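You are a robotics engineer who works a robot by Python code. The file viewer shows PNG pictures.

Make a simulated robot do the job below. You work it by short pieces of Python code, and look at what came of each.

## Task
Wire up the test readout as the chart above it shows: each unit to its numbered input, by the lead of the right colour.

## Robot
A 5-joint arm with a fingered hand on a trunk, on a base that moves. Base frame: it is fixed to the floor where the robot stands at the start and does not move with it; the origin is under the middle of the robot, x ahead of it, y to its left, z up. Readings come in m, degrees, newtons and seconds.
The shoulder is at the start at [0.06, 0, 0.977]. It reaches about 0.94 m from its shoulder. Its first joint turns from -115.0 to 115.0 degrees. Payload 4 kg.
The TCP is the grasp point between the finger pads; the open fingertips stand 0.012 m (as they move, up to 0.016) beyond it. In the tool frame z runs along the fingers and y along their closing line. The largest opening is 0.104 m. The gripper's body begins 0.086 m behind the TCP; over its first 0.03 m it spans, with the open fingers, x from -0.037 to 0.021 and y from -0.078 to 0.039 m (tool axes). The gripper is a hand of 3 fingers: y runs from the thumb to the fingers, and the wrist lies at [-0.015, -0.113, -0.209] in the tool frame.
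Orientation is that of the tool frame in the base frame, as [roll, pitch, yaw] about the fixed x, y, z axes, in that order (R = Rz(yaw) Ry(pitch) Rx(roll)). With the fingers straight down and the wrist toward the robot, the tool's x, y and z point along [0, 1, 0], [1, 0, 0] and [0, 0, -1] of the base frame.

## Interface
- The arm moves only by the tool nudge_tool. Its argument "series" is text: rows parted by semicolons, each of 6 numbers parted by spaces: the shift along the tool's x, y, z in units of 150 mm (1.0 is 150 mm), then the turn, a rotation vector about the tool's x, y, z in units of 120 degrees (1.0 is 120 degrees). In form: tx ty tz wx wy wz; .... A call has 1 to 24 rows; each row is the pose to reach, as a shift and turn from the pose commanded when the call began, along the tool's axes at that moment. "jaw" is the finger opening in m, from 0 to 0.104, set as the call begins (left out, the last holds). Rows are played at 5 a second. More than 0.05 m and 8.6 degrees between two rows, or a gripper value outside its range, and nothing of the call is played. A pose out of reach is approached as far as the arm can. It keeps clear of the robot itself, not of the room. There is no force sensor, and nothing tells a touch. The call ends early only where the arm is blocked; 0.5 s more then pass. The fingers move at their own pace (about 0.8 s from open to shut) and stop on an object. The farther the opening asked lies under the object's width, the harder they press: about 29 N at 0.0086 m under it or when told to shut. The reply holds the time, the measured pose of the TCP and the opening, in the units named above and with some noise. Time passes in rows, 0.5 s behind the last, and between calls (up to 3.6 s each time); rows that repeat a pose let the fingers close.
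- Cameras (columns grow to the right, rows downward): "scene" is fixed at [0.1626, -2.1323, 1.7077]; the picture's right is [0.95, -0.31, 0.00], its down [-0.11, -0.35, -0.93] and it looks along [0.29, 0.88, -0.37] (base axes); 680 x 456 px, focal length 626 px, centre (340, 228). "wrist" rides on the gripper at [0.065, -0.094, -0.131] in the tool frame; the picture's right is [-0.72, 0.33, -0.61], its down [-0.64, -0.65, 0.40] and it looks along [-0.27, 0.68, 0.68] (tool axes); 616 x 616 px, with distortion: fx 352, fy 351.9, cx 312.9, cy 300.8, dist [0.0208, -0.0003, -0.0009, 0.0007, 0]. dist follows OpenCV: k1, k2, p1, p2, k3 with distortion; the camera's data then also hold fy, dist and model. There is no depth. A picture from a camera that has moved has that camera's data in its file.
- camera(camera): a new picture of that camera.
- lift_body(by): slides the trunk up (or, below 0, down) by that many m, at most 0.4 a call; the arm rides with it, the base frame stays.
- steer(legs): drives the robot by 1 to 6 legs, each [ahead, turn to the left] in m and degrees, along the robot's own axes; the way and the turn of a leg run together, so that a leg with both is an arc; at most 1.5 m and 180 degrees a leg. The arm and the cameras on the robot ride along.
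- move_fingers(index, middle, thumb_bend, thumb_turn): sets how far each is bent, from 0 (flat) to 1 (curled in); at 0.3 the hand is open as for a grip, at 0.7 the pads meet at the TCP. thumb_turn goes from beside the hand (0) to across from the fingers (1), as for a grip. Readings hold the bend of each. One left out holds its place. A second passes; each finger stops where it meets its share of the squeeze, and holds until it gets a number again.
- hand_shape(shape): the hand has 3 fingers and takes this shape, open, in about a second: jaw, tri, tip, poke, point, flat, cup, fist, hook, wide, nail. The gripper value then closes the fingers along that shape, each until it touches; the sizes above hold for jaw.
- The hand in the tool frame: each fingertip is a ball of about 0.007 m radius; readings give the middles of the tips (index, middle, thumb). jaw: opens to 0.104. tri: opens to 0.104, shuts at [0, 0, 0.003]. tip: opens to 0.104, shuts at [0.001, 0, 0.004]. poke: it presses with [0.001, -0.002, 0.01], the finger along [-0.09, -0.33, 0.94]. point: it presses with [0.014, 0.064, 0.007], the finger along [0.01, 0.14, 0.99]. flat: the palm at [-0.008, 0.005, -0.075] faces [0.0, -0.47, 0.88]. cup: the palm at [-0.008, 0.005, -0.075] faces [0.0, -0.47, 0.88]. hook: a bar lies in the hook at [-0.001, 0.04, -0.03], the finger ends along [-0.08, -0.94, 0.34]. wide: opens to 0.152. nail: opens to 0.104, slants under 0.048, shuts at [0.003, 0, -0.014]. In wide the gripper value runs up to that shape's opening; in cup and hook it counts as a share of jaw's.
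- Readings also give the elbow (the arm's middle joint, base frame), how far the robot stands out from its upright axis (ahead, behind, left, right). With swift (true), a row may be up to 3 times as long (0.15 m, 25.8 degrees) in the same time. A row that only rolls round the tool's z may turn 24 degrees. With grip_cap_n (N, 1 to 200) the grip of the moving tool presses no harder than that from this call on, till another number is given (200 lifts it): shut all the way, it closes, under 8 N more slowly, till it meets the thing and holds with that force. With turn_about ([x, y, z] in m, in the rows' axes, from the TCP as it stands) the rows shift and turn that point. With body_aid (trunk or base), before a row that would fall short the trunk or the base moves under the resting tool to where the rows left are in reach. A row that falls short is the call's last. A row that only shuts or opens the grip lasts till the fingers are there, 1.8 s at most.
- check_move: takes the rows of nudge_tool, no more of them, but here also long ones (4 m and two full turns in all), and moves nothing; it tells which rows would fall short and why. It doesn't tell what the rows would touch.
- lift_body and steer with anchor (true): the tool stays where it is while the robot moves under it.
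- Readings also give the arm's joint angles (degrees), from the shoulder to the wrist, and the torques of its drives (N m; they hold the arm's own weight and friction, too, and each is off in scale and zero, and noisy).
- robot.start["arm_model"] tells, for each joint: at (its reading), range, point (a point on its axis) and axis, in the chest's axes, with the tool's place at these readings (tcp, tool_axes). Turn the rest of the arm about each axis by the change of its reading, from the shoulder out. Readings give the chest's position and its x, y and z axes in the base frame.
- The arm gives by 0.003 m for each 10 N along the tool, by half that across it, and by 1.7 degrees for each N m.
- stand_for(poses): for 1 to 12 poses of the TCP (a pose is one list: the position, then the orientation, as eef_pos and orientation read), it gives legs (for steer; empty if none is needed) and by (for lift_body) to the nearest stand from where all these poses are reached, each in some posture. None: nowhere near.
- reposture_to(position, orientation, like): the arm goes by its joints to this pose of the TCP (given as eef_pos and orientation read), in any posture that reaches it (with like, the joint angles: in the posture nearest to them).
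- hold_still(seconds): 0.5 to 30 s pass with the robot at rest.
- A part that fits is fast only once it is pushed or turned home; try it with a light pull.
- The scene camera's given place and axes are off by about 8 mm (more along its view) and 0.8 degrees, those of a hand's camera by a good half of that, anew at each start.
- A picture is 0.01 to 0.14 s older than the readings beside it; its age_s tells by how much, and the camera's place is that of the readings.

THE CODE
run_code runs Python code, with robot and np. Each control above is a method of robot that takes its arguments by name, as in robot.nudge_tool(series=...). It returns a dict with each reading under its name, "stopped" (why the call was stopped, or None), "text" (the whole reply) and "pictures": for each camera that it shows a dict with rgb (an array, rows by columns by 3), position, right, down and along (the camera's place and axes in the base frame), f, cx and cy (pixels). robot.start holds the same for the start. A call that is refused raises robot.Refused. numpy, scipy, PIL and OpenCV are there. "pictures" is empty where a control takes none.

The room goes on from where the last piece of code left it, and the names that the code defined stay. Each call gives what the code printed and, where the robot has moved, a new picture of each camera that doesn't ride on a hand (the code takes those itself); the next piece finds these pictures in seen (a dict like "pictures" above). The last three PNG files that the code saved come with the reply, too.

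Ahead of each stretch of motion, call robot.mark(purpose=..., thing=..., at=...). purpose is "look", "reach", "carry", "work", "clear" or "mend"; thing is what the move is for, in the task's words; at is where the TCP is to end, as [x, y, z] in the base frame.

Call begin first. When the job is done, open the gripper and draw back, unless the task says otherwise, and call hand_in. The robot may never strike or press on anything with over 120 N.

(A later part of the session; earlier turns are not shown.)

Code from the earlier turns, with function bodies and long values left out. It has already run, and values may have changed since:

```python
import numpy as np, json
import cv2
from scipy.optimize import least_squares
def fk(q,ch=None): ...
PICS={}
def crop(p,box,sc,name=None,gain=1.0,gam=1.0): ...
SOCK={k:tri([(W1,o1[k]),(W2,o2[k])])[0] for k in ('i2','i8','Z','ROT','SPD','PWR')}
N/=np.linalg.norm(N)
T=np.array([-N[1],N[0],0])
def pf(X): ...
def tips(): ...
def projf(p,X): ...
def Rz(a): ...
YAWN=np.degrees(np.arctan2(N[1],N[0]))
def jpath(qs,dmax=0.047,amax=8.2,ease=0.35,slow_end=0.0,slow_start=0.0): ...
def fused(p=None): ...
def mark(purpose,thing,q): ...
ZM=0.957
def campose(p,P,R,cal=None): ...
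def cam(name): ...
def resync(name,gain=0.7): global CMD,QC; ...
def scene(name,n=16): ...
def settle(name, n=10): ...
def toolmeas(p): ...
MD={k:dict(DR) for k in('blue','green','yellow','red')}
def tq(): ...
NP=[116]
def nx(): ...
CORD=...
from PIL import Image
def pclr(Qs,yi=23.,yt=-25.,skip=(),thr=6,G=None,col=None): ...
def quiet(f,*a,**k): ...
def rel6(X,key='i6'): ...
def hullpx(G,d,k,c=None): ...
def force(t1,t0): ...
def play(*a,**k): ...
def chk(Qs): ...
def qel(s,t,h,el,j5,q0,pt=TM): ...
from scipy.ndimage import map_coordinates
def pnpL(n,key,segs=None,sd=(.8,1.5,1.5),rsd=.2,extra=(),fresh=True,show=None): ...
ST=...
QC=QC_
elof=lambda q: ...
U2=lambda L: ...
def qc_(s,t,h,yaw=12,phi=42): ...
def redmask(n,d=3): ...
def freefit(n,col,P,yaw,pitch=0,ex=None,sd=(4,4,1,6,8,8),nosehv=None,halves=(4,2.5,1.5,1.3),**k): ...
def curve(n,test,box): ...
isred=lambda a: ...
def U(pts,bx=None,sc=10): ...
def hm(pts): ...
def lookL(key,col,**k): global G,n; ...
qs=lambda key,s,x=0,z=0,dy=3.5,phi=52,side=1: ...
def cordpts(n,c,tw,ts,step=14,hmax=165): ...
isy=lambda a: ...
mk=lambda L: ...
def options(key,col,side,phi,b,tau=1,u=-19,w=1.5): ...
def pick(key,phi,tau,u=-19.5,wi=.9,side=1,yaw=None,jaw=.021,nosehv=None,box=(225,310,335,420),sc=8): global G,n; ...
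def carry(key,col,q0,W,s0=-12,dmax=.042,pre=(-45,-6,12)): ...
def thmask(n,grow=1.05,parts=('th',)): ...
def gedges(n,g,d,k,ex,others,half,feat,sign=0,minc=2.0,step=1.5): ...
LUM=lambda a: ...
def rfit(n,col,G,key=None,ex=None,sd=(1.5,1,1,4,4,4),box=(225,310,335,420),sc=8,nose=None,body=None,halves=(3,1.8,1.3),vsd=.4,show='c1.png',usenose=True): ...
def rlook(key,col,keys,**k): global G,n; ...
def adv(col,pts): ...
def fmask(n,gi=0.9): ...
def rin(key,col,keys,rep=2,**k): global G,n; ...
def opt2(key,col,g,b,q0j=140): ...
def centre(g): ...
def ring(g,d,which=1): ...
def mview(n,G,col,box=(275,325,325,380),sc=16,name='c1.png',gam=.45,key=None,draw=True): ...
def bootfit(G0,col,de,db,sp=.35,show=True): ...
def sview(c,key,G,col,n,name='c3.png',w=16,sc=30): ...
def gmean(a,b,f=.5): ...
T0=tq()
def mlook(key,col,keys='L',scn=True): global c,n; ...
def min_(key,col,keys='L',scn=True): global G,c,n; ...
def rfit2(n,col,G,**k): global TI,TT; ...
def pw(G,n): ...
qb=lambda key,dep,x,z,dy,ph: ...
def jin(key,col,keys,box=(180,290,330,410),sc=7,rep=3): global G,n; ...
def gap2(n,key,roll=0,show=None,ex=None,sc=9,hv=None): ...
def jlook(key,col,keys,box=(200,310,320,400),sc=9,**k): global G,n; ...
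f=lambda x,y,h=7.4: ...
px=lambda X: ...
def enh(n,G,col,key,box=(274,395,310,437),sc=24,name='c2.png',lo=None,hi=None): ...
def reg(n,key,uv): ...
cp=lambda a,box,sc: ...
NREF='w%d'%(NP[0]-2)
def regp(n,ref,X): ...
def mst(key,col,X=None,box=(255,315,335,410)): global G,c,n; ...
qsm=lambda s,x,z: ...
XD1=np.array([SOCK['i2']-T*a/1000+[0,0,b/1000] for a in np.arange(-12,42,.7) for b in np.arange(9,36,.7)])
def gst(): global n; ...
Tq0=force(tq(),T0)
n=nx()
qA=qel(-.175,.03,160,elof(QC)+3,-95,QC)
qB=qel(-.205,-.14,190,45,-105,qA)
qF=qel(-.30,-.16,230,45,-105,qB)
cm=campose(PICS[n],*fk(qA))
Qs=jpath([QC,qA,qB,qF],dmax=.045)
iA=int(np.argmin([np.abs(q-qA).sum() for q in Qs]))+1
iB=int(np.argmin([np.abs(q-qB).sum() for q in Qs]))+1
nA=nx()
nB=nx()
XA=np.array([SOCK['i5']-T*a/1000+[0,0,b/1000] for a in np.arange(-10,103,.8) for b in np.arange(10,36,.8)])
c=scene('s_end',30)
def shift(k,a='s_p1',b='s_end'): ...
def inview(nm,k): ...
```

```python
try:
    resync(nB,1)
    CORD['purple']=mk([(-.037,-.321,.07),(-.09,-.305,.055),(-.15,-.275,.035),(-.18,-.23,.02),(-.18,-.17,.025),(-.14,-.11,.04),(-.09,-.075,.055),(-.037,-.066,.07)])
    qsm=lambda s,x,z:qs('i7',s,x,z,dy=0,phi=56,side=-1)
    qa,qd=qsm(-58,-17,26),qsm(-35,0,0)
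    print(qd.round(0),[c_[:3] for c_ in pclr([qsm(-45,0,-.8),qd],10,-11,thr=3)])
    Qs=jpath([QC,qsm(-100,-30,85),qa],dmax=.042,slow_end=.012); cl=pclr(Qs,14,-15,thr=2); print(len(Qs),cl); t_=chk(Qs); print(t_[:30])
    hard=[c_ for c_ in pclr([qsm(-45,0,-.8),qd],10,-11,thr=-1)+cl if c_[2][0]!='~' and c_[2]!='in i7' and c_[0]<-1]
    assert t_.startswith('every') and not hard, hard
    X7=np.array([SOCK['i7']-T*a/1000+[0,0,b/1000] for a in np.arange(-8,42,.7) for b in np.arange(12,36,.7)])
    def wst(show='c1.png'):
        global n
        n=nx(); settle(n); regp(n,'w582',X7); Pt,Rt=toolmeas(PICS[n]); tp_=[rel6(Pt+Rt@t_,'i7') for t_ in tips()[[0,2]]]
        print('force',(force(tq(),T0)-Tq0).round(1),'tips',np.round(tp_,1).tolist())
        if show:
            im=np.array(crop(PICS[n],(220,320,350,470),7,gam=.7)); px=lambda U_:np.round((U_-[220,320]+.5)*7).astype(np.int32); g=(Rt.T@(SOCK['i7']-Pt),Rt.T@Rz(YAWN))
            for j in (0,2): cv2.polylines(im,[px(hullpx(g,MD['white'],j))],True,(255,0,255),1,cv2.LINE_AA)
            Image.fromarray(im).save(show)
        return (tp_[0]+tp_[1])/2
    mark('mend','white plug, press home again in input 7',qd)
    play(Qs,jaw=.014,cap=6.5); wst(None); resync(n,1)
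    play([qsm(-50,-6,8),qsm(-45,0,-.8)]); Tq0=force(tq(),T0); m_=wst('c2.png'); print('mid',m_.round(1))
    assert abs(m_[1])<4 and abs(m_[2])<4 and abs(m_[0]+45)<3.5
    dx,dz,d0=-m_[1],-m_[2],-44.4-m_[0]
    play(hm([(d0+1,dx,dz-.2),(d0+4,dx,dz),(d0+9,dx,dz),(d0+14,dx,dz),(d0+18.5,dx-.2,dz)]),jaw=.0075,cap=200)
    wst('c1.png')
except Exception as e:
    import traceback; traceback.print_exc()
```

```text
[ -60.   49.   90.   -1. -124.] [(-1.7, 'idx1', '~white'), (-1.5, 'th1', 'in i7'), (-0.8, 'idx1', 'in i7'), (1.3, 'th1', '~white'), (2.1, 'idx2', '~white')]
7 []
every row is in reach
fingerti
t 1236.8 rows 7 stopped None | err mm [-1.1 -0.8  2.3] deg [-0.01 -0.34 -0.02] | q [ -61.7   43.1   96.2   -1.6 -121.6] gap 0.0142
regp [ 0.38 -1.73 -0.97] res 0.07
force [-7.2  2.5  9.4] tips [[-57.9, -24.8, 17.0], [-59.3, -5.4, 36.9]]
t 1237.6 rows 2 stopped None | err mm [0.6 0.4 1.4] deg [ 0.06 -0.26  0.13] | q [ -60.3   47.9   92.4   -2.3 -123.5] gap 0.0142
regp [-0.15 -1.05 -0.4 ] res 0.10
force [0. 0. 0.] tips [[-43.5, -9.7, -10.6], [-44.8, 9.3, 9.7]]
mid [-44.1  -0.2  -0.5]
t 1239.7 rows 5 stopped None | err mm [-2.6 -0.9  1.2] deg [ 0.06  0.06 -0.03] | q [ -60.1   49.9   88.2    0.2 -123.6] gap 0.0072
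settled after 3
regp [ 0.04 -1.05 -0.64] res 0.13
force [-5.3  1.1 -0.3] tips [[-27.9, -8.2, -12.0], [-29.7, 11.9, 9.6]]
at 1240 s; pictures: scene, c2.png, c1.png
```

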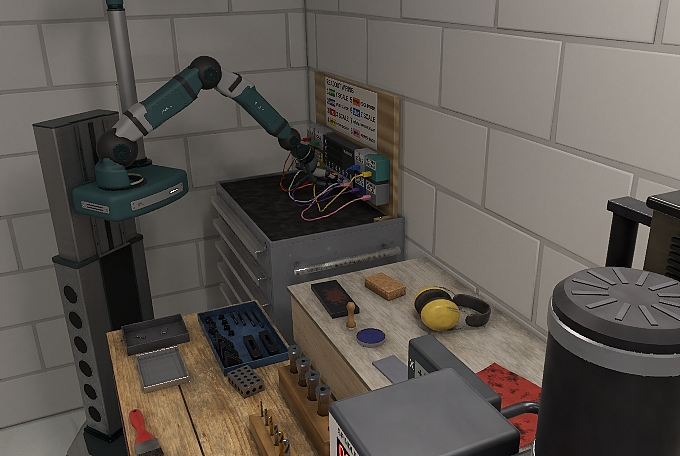

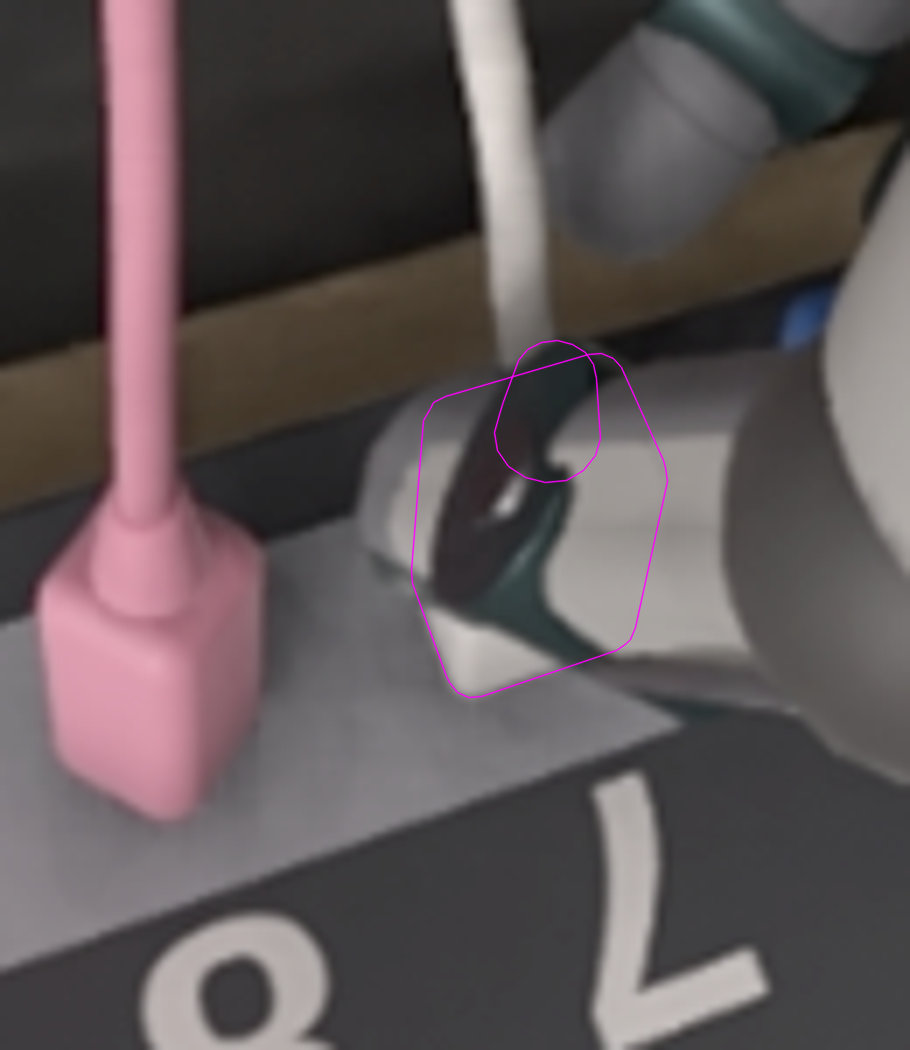

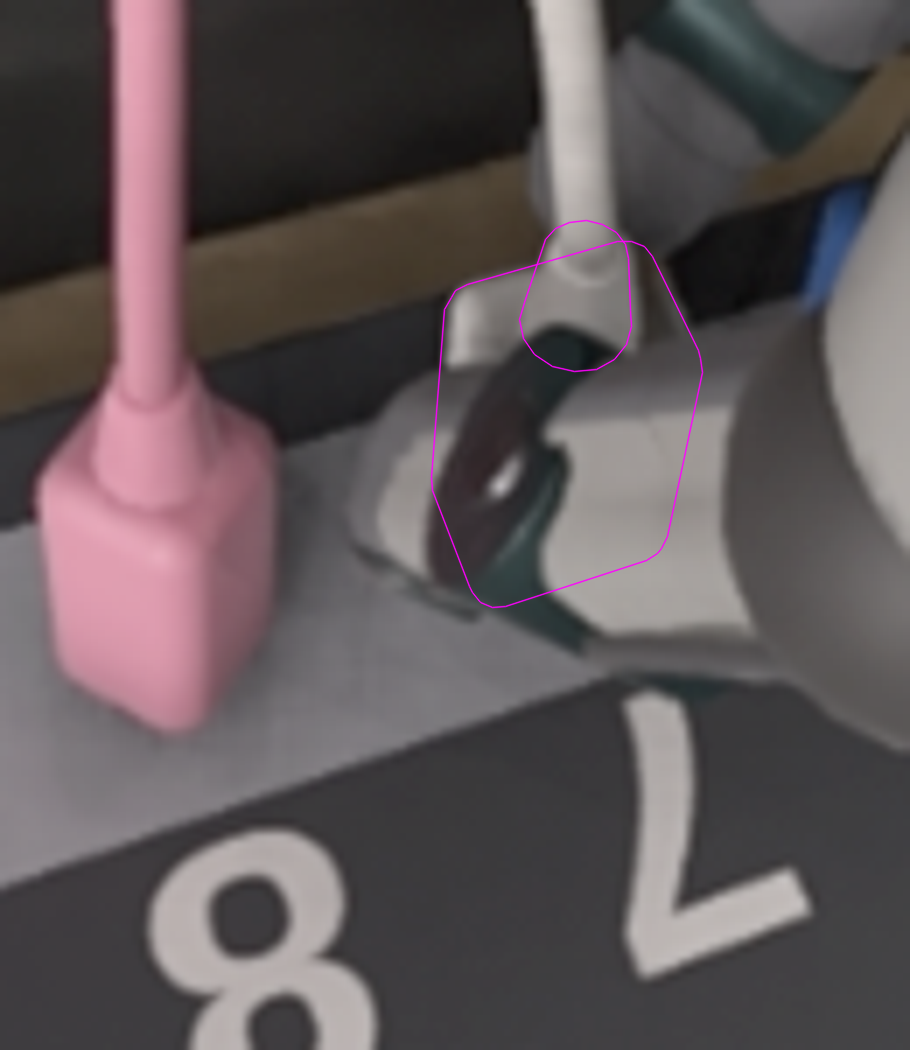

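```python
try:
    play(hm([(-5,0,0),(-10.6,0,0)])); m_=wst(None); print('mid',m_.round(1))
    assert abs(m_[1])<3 and abs(m_[2])<3 and abs(m_[0]+37)<3
    q=hm([(-36.3-m_[0],-m_[1],-m_[2])])[0]
    play([q,q],jaw=0,cap=9); m_=wst('c2.png'); d_=np.linalg.norm(tips()[0]-tips()[2]); print('mid',m_.round(1),'tips apart %.1f'%(d_*1000))
    assert .0145<d_<.023 and abs(m_[1])<2.5 and abs(m_[2])<2.5
    play(hm([(4.5,-.5*m_[1],-.5*m_[2]),(9.5,-.5*m_[1]-.3,-.5*m_[2])]),jaw=0,cap=11); m_=wst('c1.png'); print((tips()[[0,2]]*1000).round(1).tolist())
except Exception as e:
    import traceback; traceback.print_exc()
```

```text
t 1240.6 rows 2 stopped None | err mm [ 1.2 -0.1  1.3] deg [0.02 0.05 0.03] | q [ -60.2   49.    90.2   -0.9 -123.6] gap 0.0085
regp [ 0.58 -0.69 -0.63] res 0.11
force [ 2.8  1.2 -1.2] tips [[-36.5, -5.0, -5.9], [-36.6, 6.5, 6.3]]
mid [-36.6   0.7   0.2]
t 1241.3 rows 2 stopped None | err mm [ 0.8 -0.7  1.4] deg [-0.01  0.04  0.01] | q [ -60.2   49.    90.2   -0.9 -123.6] gap 0.0085
settled after 2
regp [ 0.27 -0.47 -0.57] res 0.10
force [1.2 1.6 0.9] tips [[-37.1, -5.5, -6.0], [-37.1, 6.1, 6.2]]
mid [-37.1   0.3   0.1] tips apart 16.8
t 1242.2 rows 2 stopped None | err mm [-5.  -1.1  1.7] deg [-0.04  0.24 -0.03] | q [ -60.2   49.6   88.8    0.1 -123.5] gap 0.0067
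regp [-0.35 -0.41 -0.49] res 0.11
force [-9.7  1.1 -0.6] tips [[-34.3, -6.2, -5.4], [-34.9, 5.4, 5.5]]
[[0.3, 7.5, 2.2], [1.8, -8.4, 2.4]]
at 1242 s; pictures: scene, c2.png, c1.png
```

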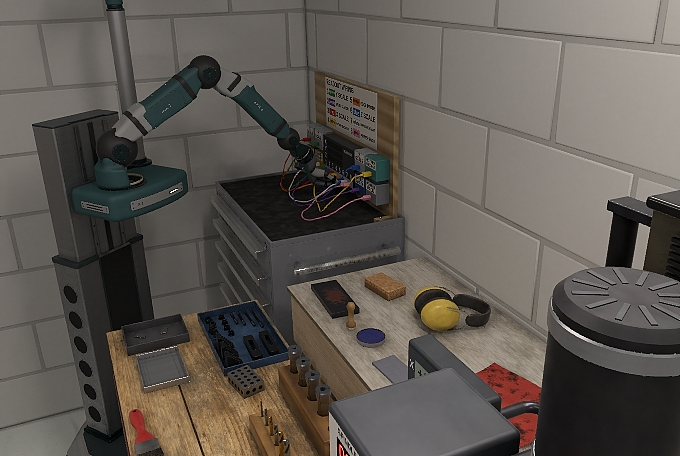

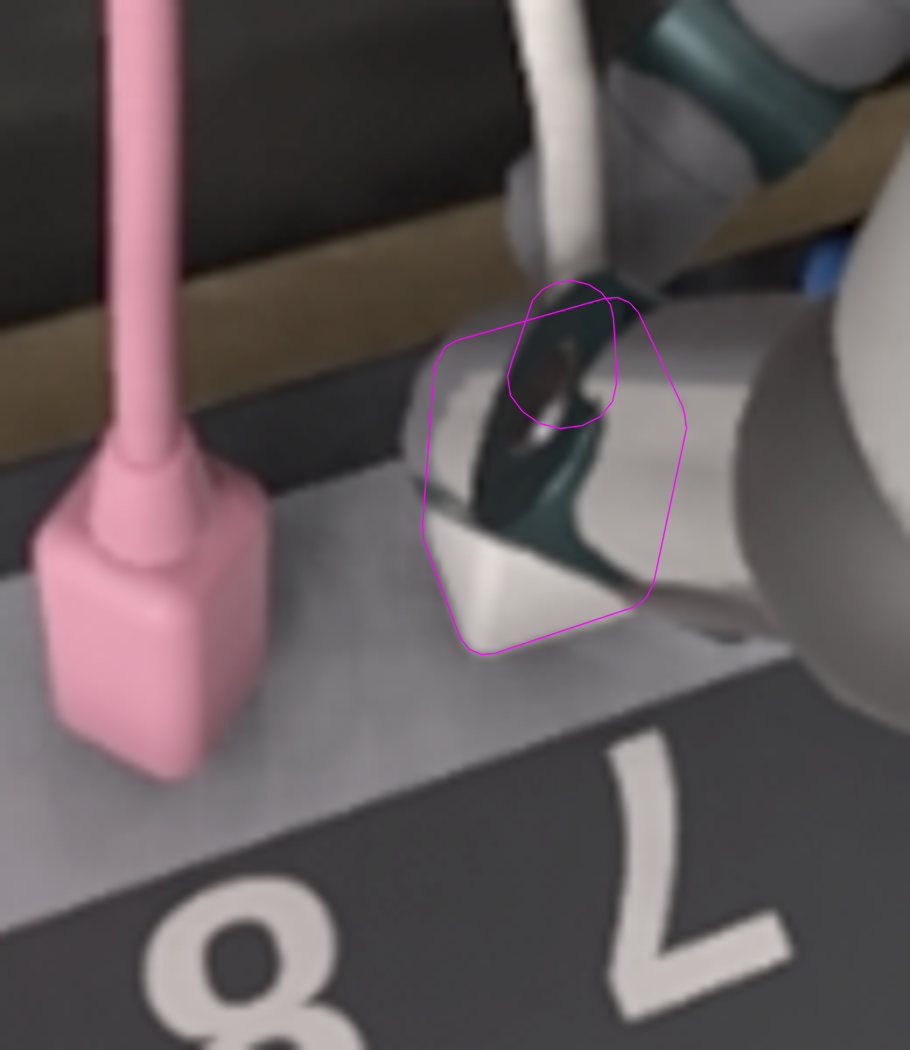

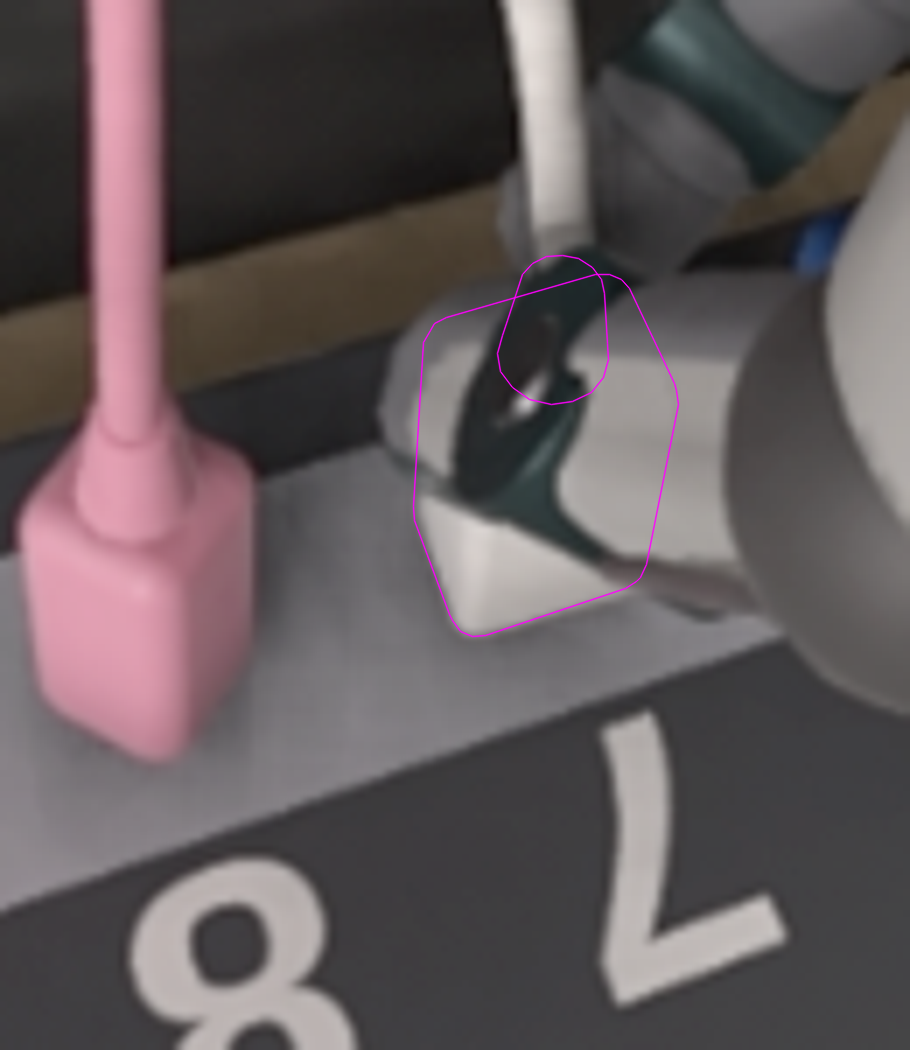

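```python
try:
    def fedge(nm):
        B=PICS[nm]['rgb'].astype(float).mean(2); ss=np.linspace(-3.5,3.5,57); o=[]
        for x in np.arange(0,5.1,.5):
            uv=projf(cam(nm),np.array([SOCK['i7']+N*s/1000-T*x/1000+[0,0,.0063] for s in ss])); v=map_coordinates(B,[uv[:,1],uv[:,0]],order=3); o.append(v)
        v=np.mean(o,0); d=-np.diff(v); d=np.clip(d-.35*d.max(),0,None); return round(float((d*(ss[1:]+ss[:-1])/2).sum()/d.sum()),2)
    print('edge before',[(k,fedge(k)) for k in ['w%d'%i for i in range(NP[0]-4,NP[0]+1)]])
    play(hm([(3.2,-.1,0)]),jaw=0,cap=11); wst(None); print('edge pressed',fedge(n))
    Qp=hm([(-6,.2,0),(-13.5,.4,0)]); mark('work','white plug in input 7, light pull',Qp[-1])
    play(Qp,cap=9); wst('c2.png'); print('edge pulled',fedge(n))
    Qr=hm([(0,0,0),(-5,-4,6),(-14,-13,24),(-34,-8,62)]); mark('clear','white plug in input 7',Qr[-1])
    play(Qr,jaw=.019,cap=5)
    n=nx(); settle(n,20); regp(n,'w582',X7); print('edge free',fedge(n),projf(cam(n),X7).min(0),projf(cam(n),X7).max(0))
    for k,r_ in (('i7',0),('i8',45),('i6',0),('i5',58),('SPD',39)):
        try: gap2(n,k,r_,show='c1.png' if k=='i7' else None,sc=10)
        except Exception as e: print(k,e)
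    Image.fromarray(PICS[n]['rgb'].astype(np.uint8)).resize((1232,1232),Image.LANCZOS).save('c3.png')
except Exception as e:
    import traceback; traceback.print_exc()
```

```text
edge before [('w627', -1.69), ('w628', 0.06), ('w629', -0.75), ('w630', -0.85), ('w631', -0.96)]
t 1242.7 rows 1 stopped None | err mm [-7.5 -1.8  1.4] deg [-0.02  0.38 -0.05] | q [ -60.2   49.9   88.3    0.5 -123.5] gap 0.0057
settled after 5
regp [-0.46 -0.55 -0.46] res 0.11
force [-15.9   0.    1.4] tips [[-34.2, -4.2, -6.9], [-34.2, 6.0, 3.9]]
edge pressed -1.06
t 1243.5 rows 2 stopped None | err mm [ 2.9 -1.3  1.8] deg [-0.   -0.06  0.05] | q [ -60.2   48.9   90.1   -0.9 -123.6] gap 0.0051
settled after 5
regp [ 0.11 -0.15 -0.57] res 0.10
force [1.7 1.8 1.3] tips [[-36.5, -5.2, -6.9], [-36.4, 6.2, 6.1]]
edge pulled -0.73
t 1245.5 rows 4 stopped None | err mm [1.5 1.6 1.4] deg [ 0.04 -0.24  0.21] | q [ -61.4   37.6   99.2    1.2 -122.8] gap 0.0194
settled after 2
regp [ 0.28 -0.79 -0.52] res 0.11
edge free -1.01 [192.5049 364.1168] [274.5358 415.9077]
i7 gap 0.5 [-0.2  0. ] [-0.3  0.2  3.3] n 64 rms 0.26
i8 gap 0.0 [-0.2  0. ] [-0.7  1.1 45.9] n 63 rms 0.19
i6 gap -0.5 [-0.  0.] [ 0.5  0.1 -0.4] n 41 rms 0.18
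i5 gap 0.3 [-0.  0.] [ 0.  0. 58.] n 0 rms nan
SPD gap -0.2 [0.1 0. ] [ 0.2  0.2 34.7] n 62 rms 0.25
at 1246 s; pictures: scene, c2.png, c1.png, c3.png
```

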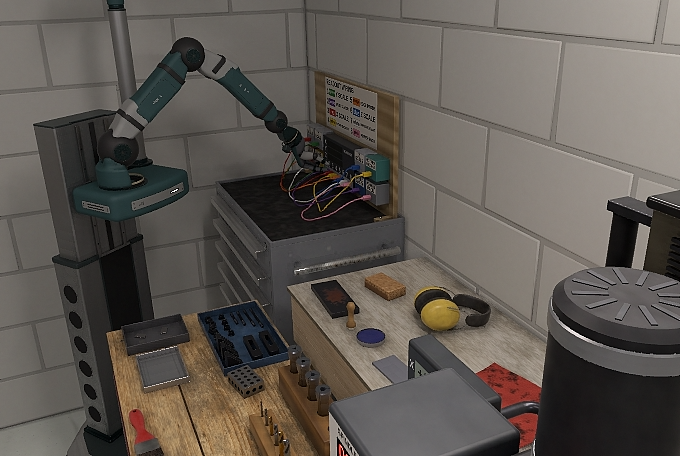

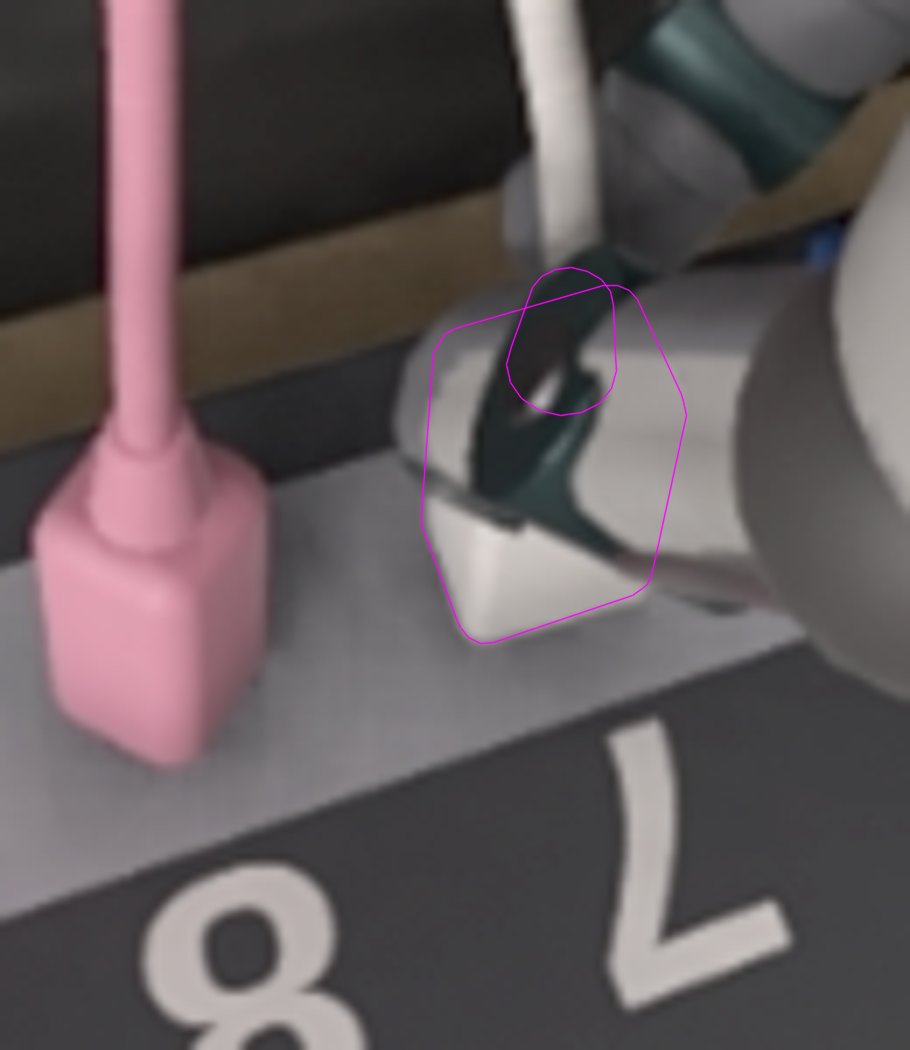

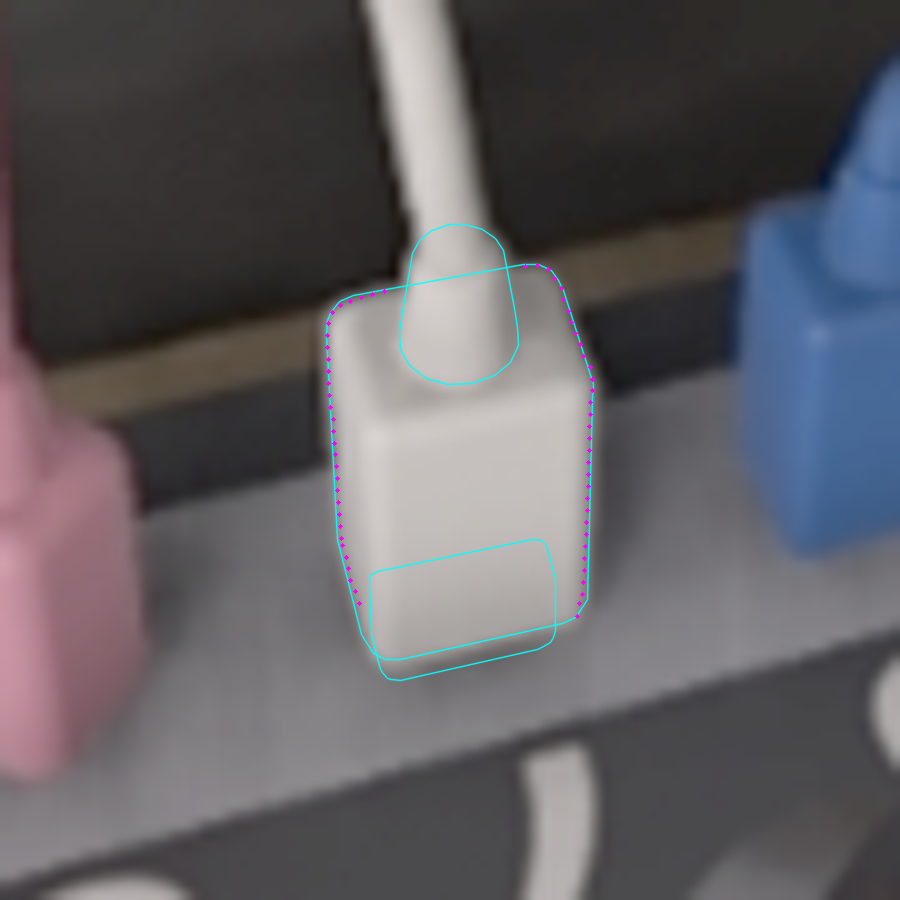

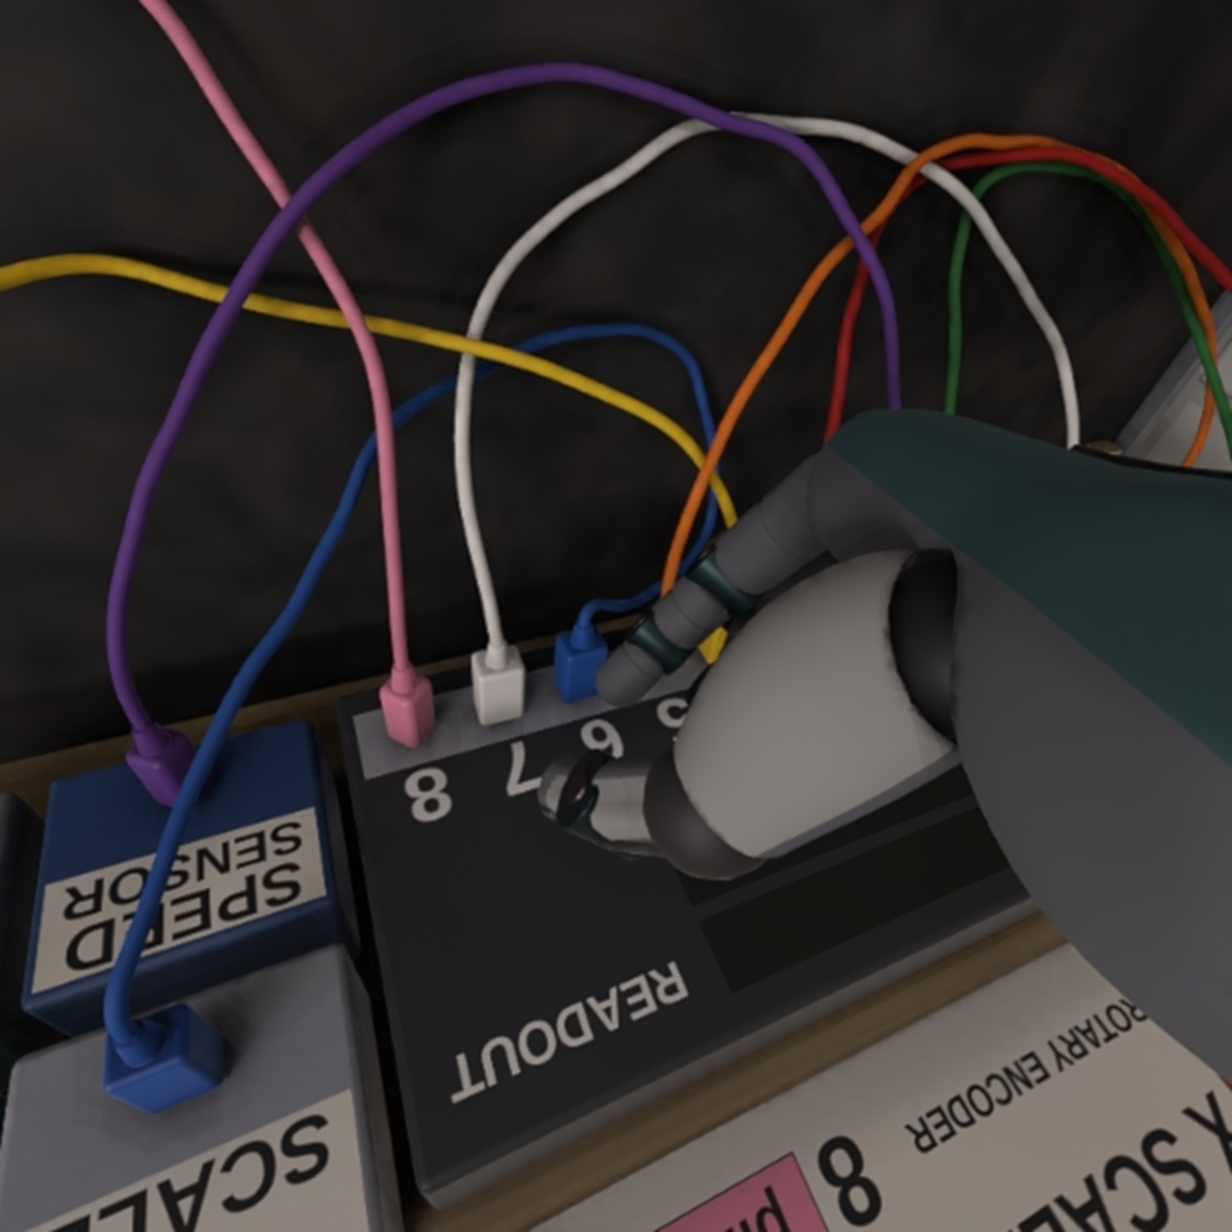

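```python
try:
    resync(n,1)
    qB=qel(-.17,-.2,195,46,-113,QC); qF=qel(-.28,-.19,230,47,-108,qB)
    Qs=jpath([QC,qB,qF],dmax=.045); print(len(Qs),pclr(Qs,19,-20,thr=8),pclr(Qs[3:],59,-60,thr=8),chk(Qs)[:30])
    mark('clear','test readout',qF)
    play(Qs[:3]); nC=nx(); settle(nC,12)
    play(Qs[3:],jaw=.08,cap=200)
    n=nx(); settle(n,12); print(ST['finger_gap'],(pf(fused()[0])-[0,0,ZM]).round(3))
    Image.fromarray(PICS[n]['rgb'].astype(np.uint8)).resize((1232,1232),Image.LANCZOS).save('c3.png')
    c=scene('s_fin',30); crop(dict(rgb=c['rgb']),(255,65,415,245),7,gam=.7).save('c2.png')
    for k in ('X','Y','EDG','HND','i1','i2','i3','i4','i5','i6','i7','i8','Z','SPD','ROT','PWR'): shift(k,'s_end','s_fin')
except Exception as e:
    import traceback; traceback.print_exc()
```

```text
7 [] [] every row is in reach
fingerti
t 1246.6 rows 3 stopped None | err mm [-2.9  1.   0.4] deg [0.01 0.17 0.19] | q [ -63.4   21.2  116.5   -1.3 -114.3] gap 0.0194
t 1247.8 rows 4 stopped None | err mm [-0.6  1.8 -0.3] deg [0.1  0.39 0.19] | q [ -67.5   -1.5  136.5    2.4 -107.7] gap 0.0803
0.0803 [-0.283 -0.186  0.231]
X shift px [0.02 0.  ]
Y shift px [ 0.11 -0.02]
EDG shift px [-0.01 -0.01]
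HND shift px [-0.03  0.06]
i1 shift px [0.01 0.01]
i2 shift px [ 0. -0.]
i3 shift px [ 0.01 -0.  ]
i4 shift px [-0.   -0.01]
i5 shift px [-0.03  0.02]
i6 shift px [-0.06 -0.08]
i7 shift px [ 0.24 -0.28]
i8 shift px [-0.02 -0.01]
Z shift px [-0.   -0.01]
SPD shift px [-0.01 -0.  ]
ROT shift px [ 0.   -0.01]
PWR shift px [-0.01  0.  ]
at 1248 s; pictures: scene, c3.png, c2.png
```

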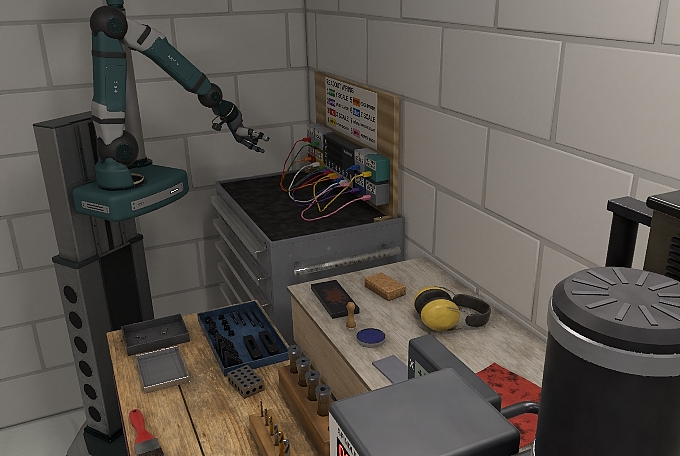

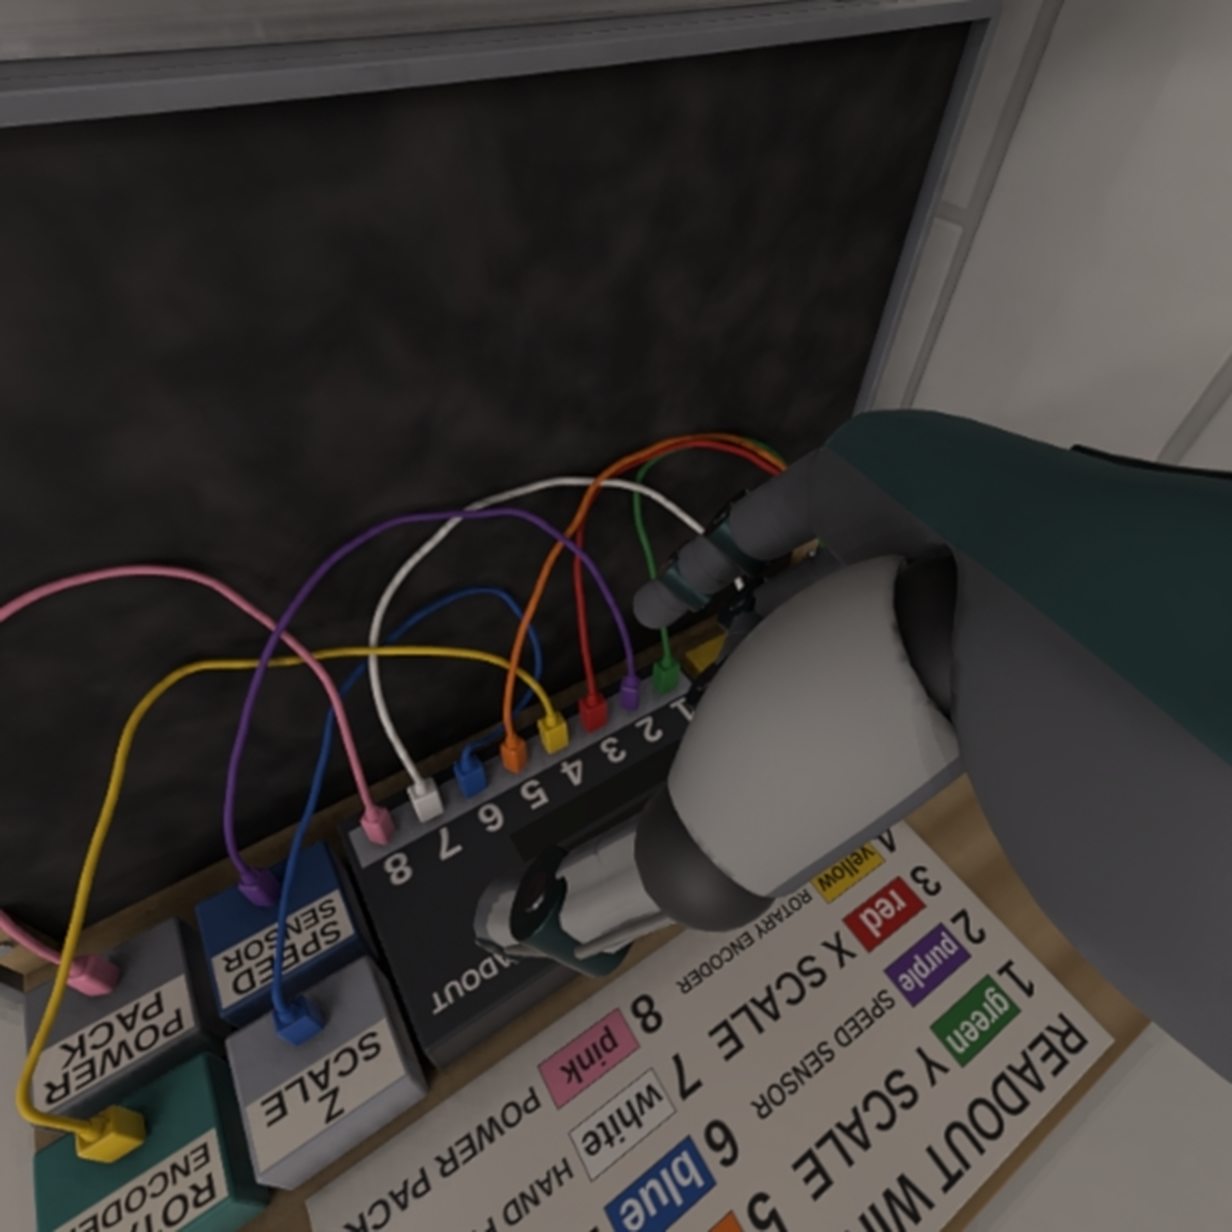

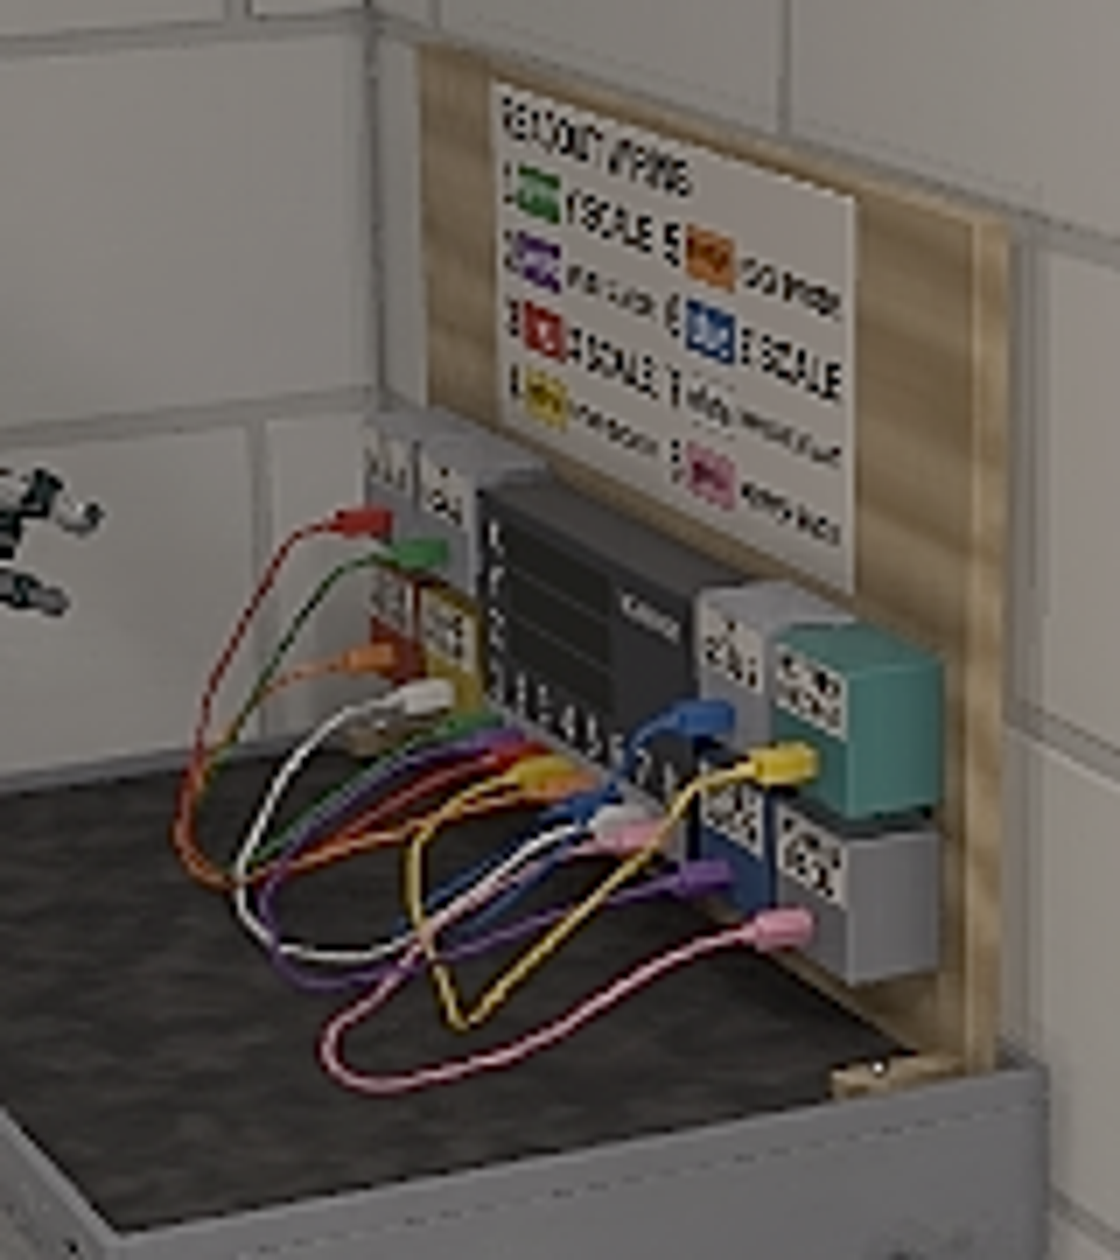

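Request:
hand_in()

```text
Handed in.
```

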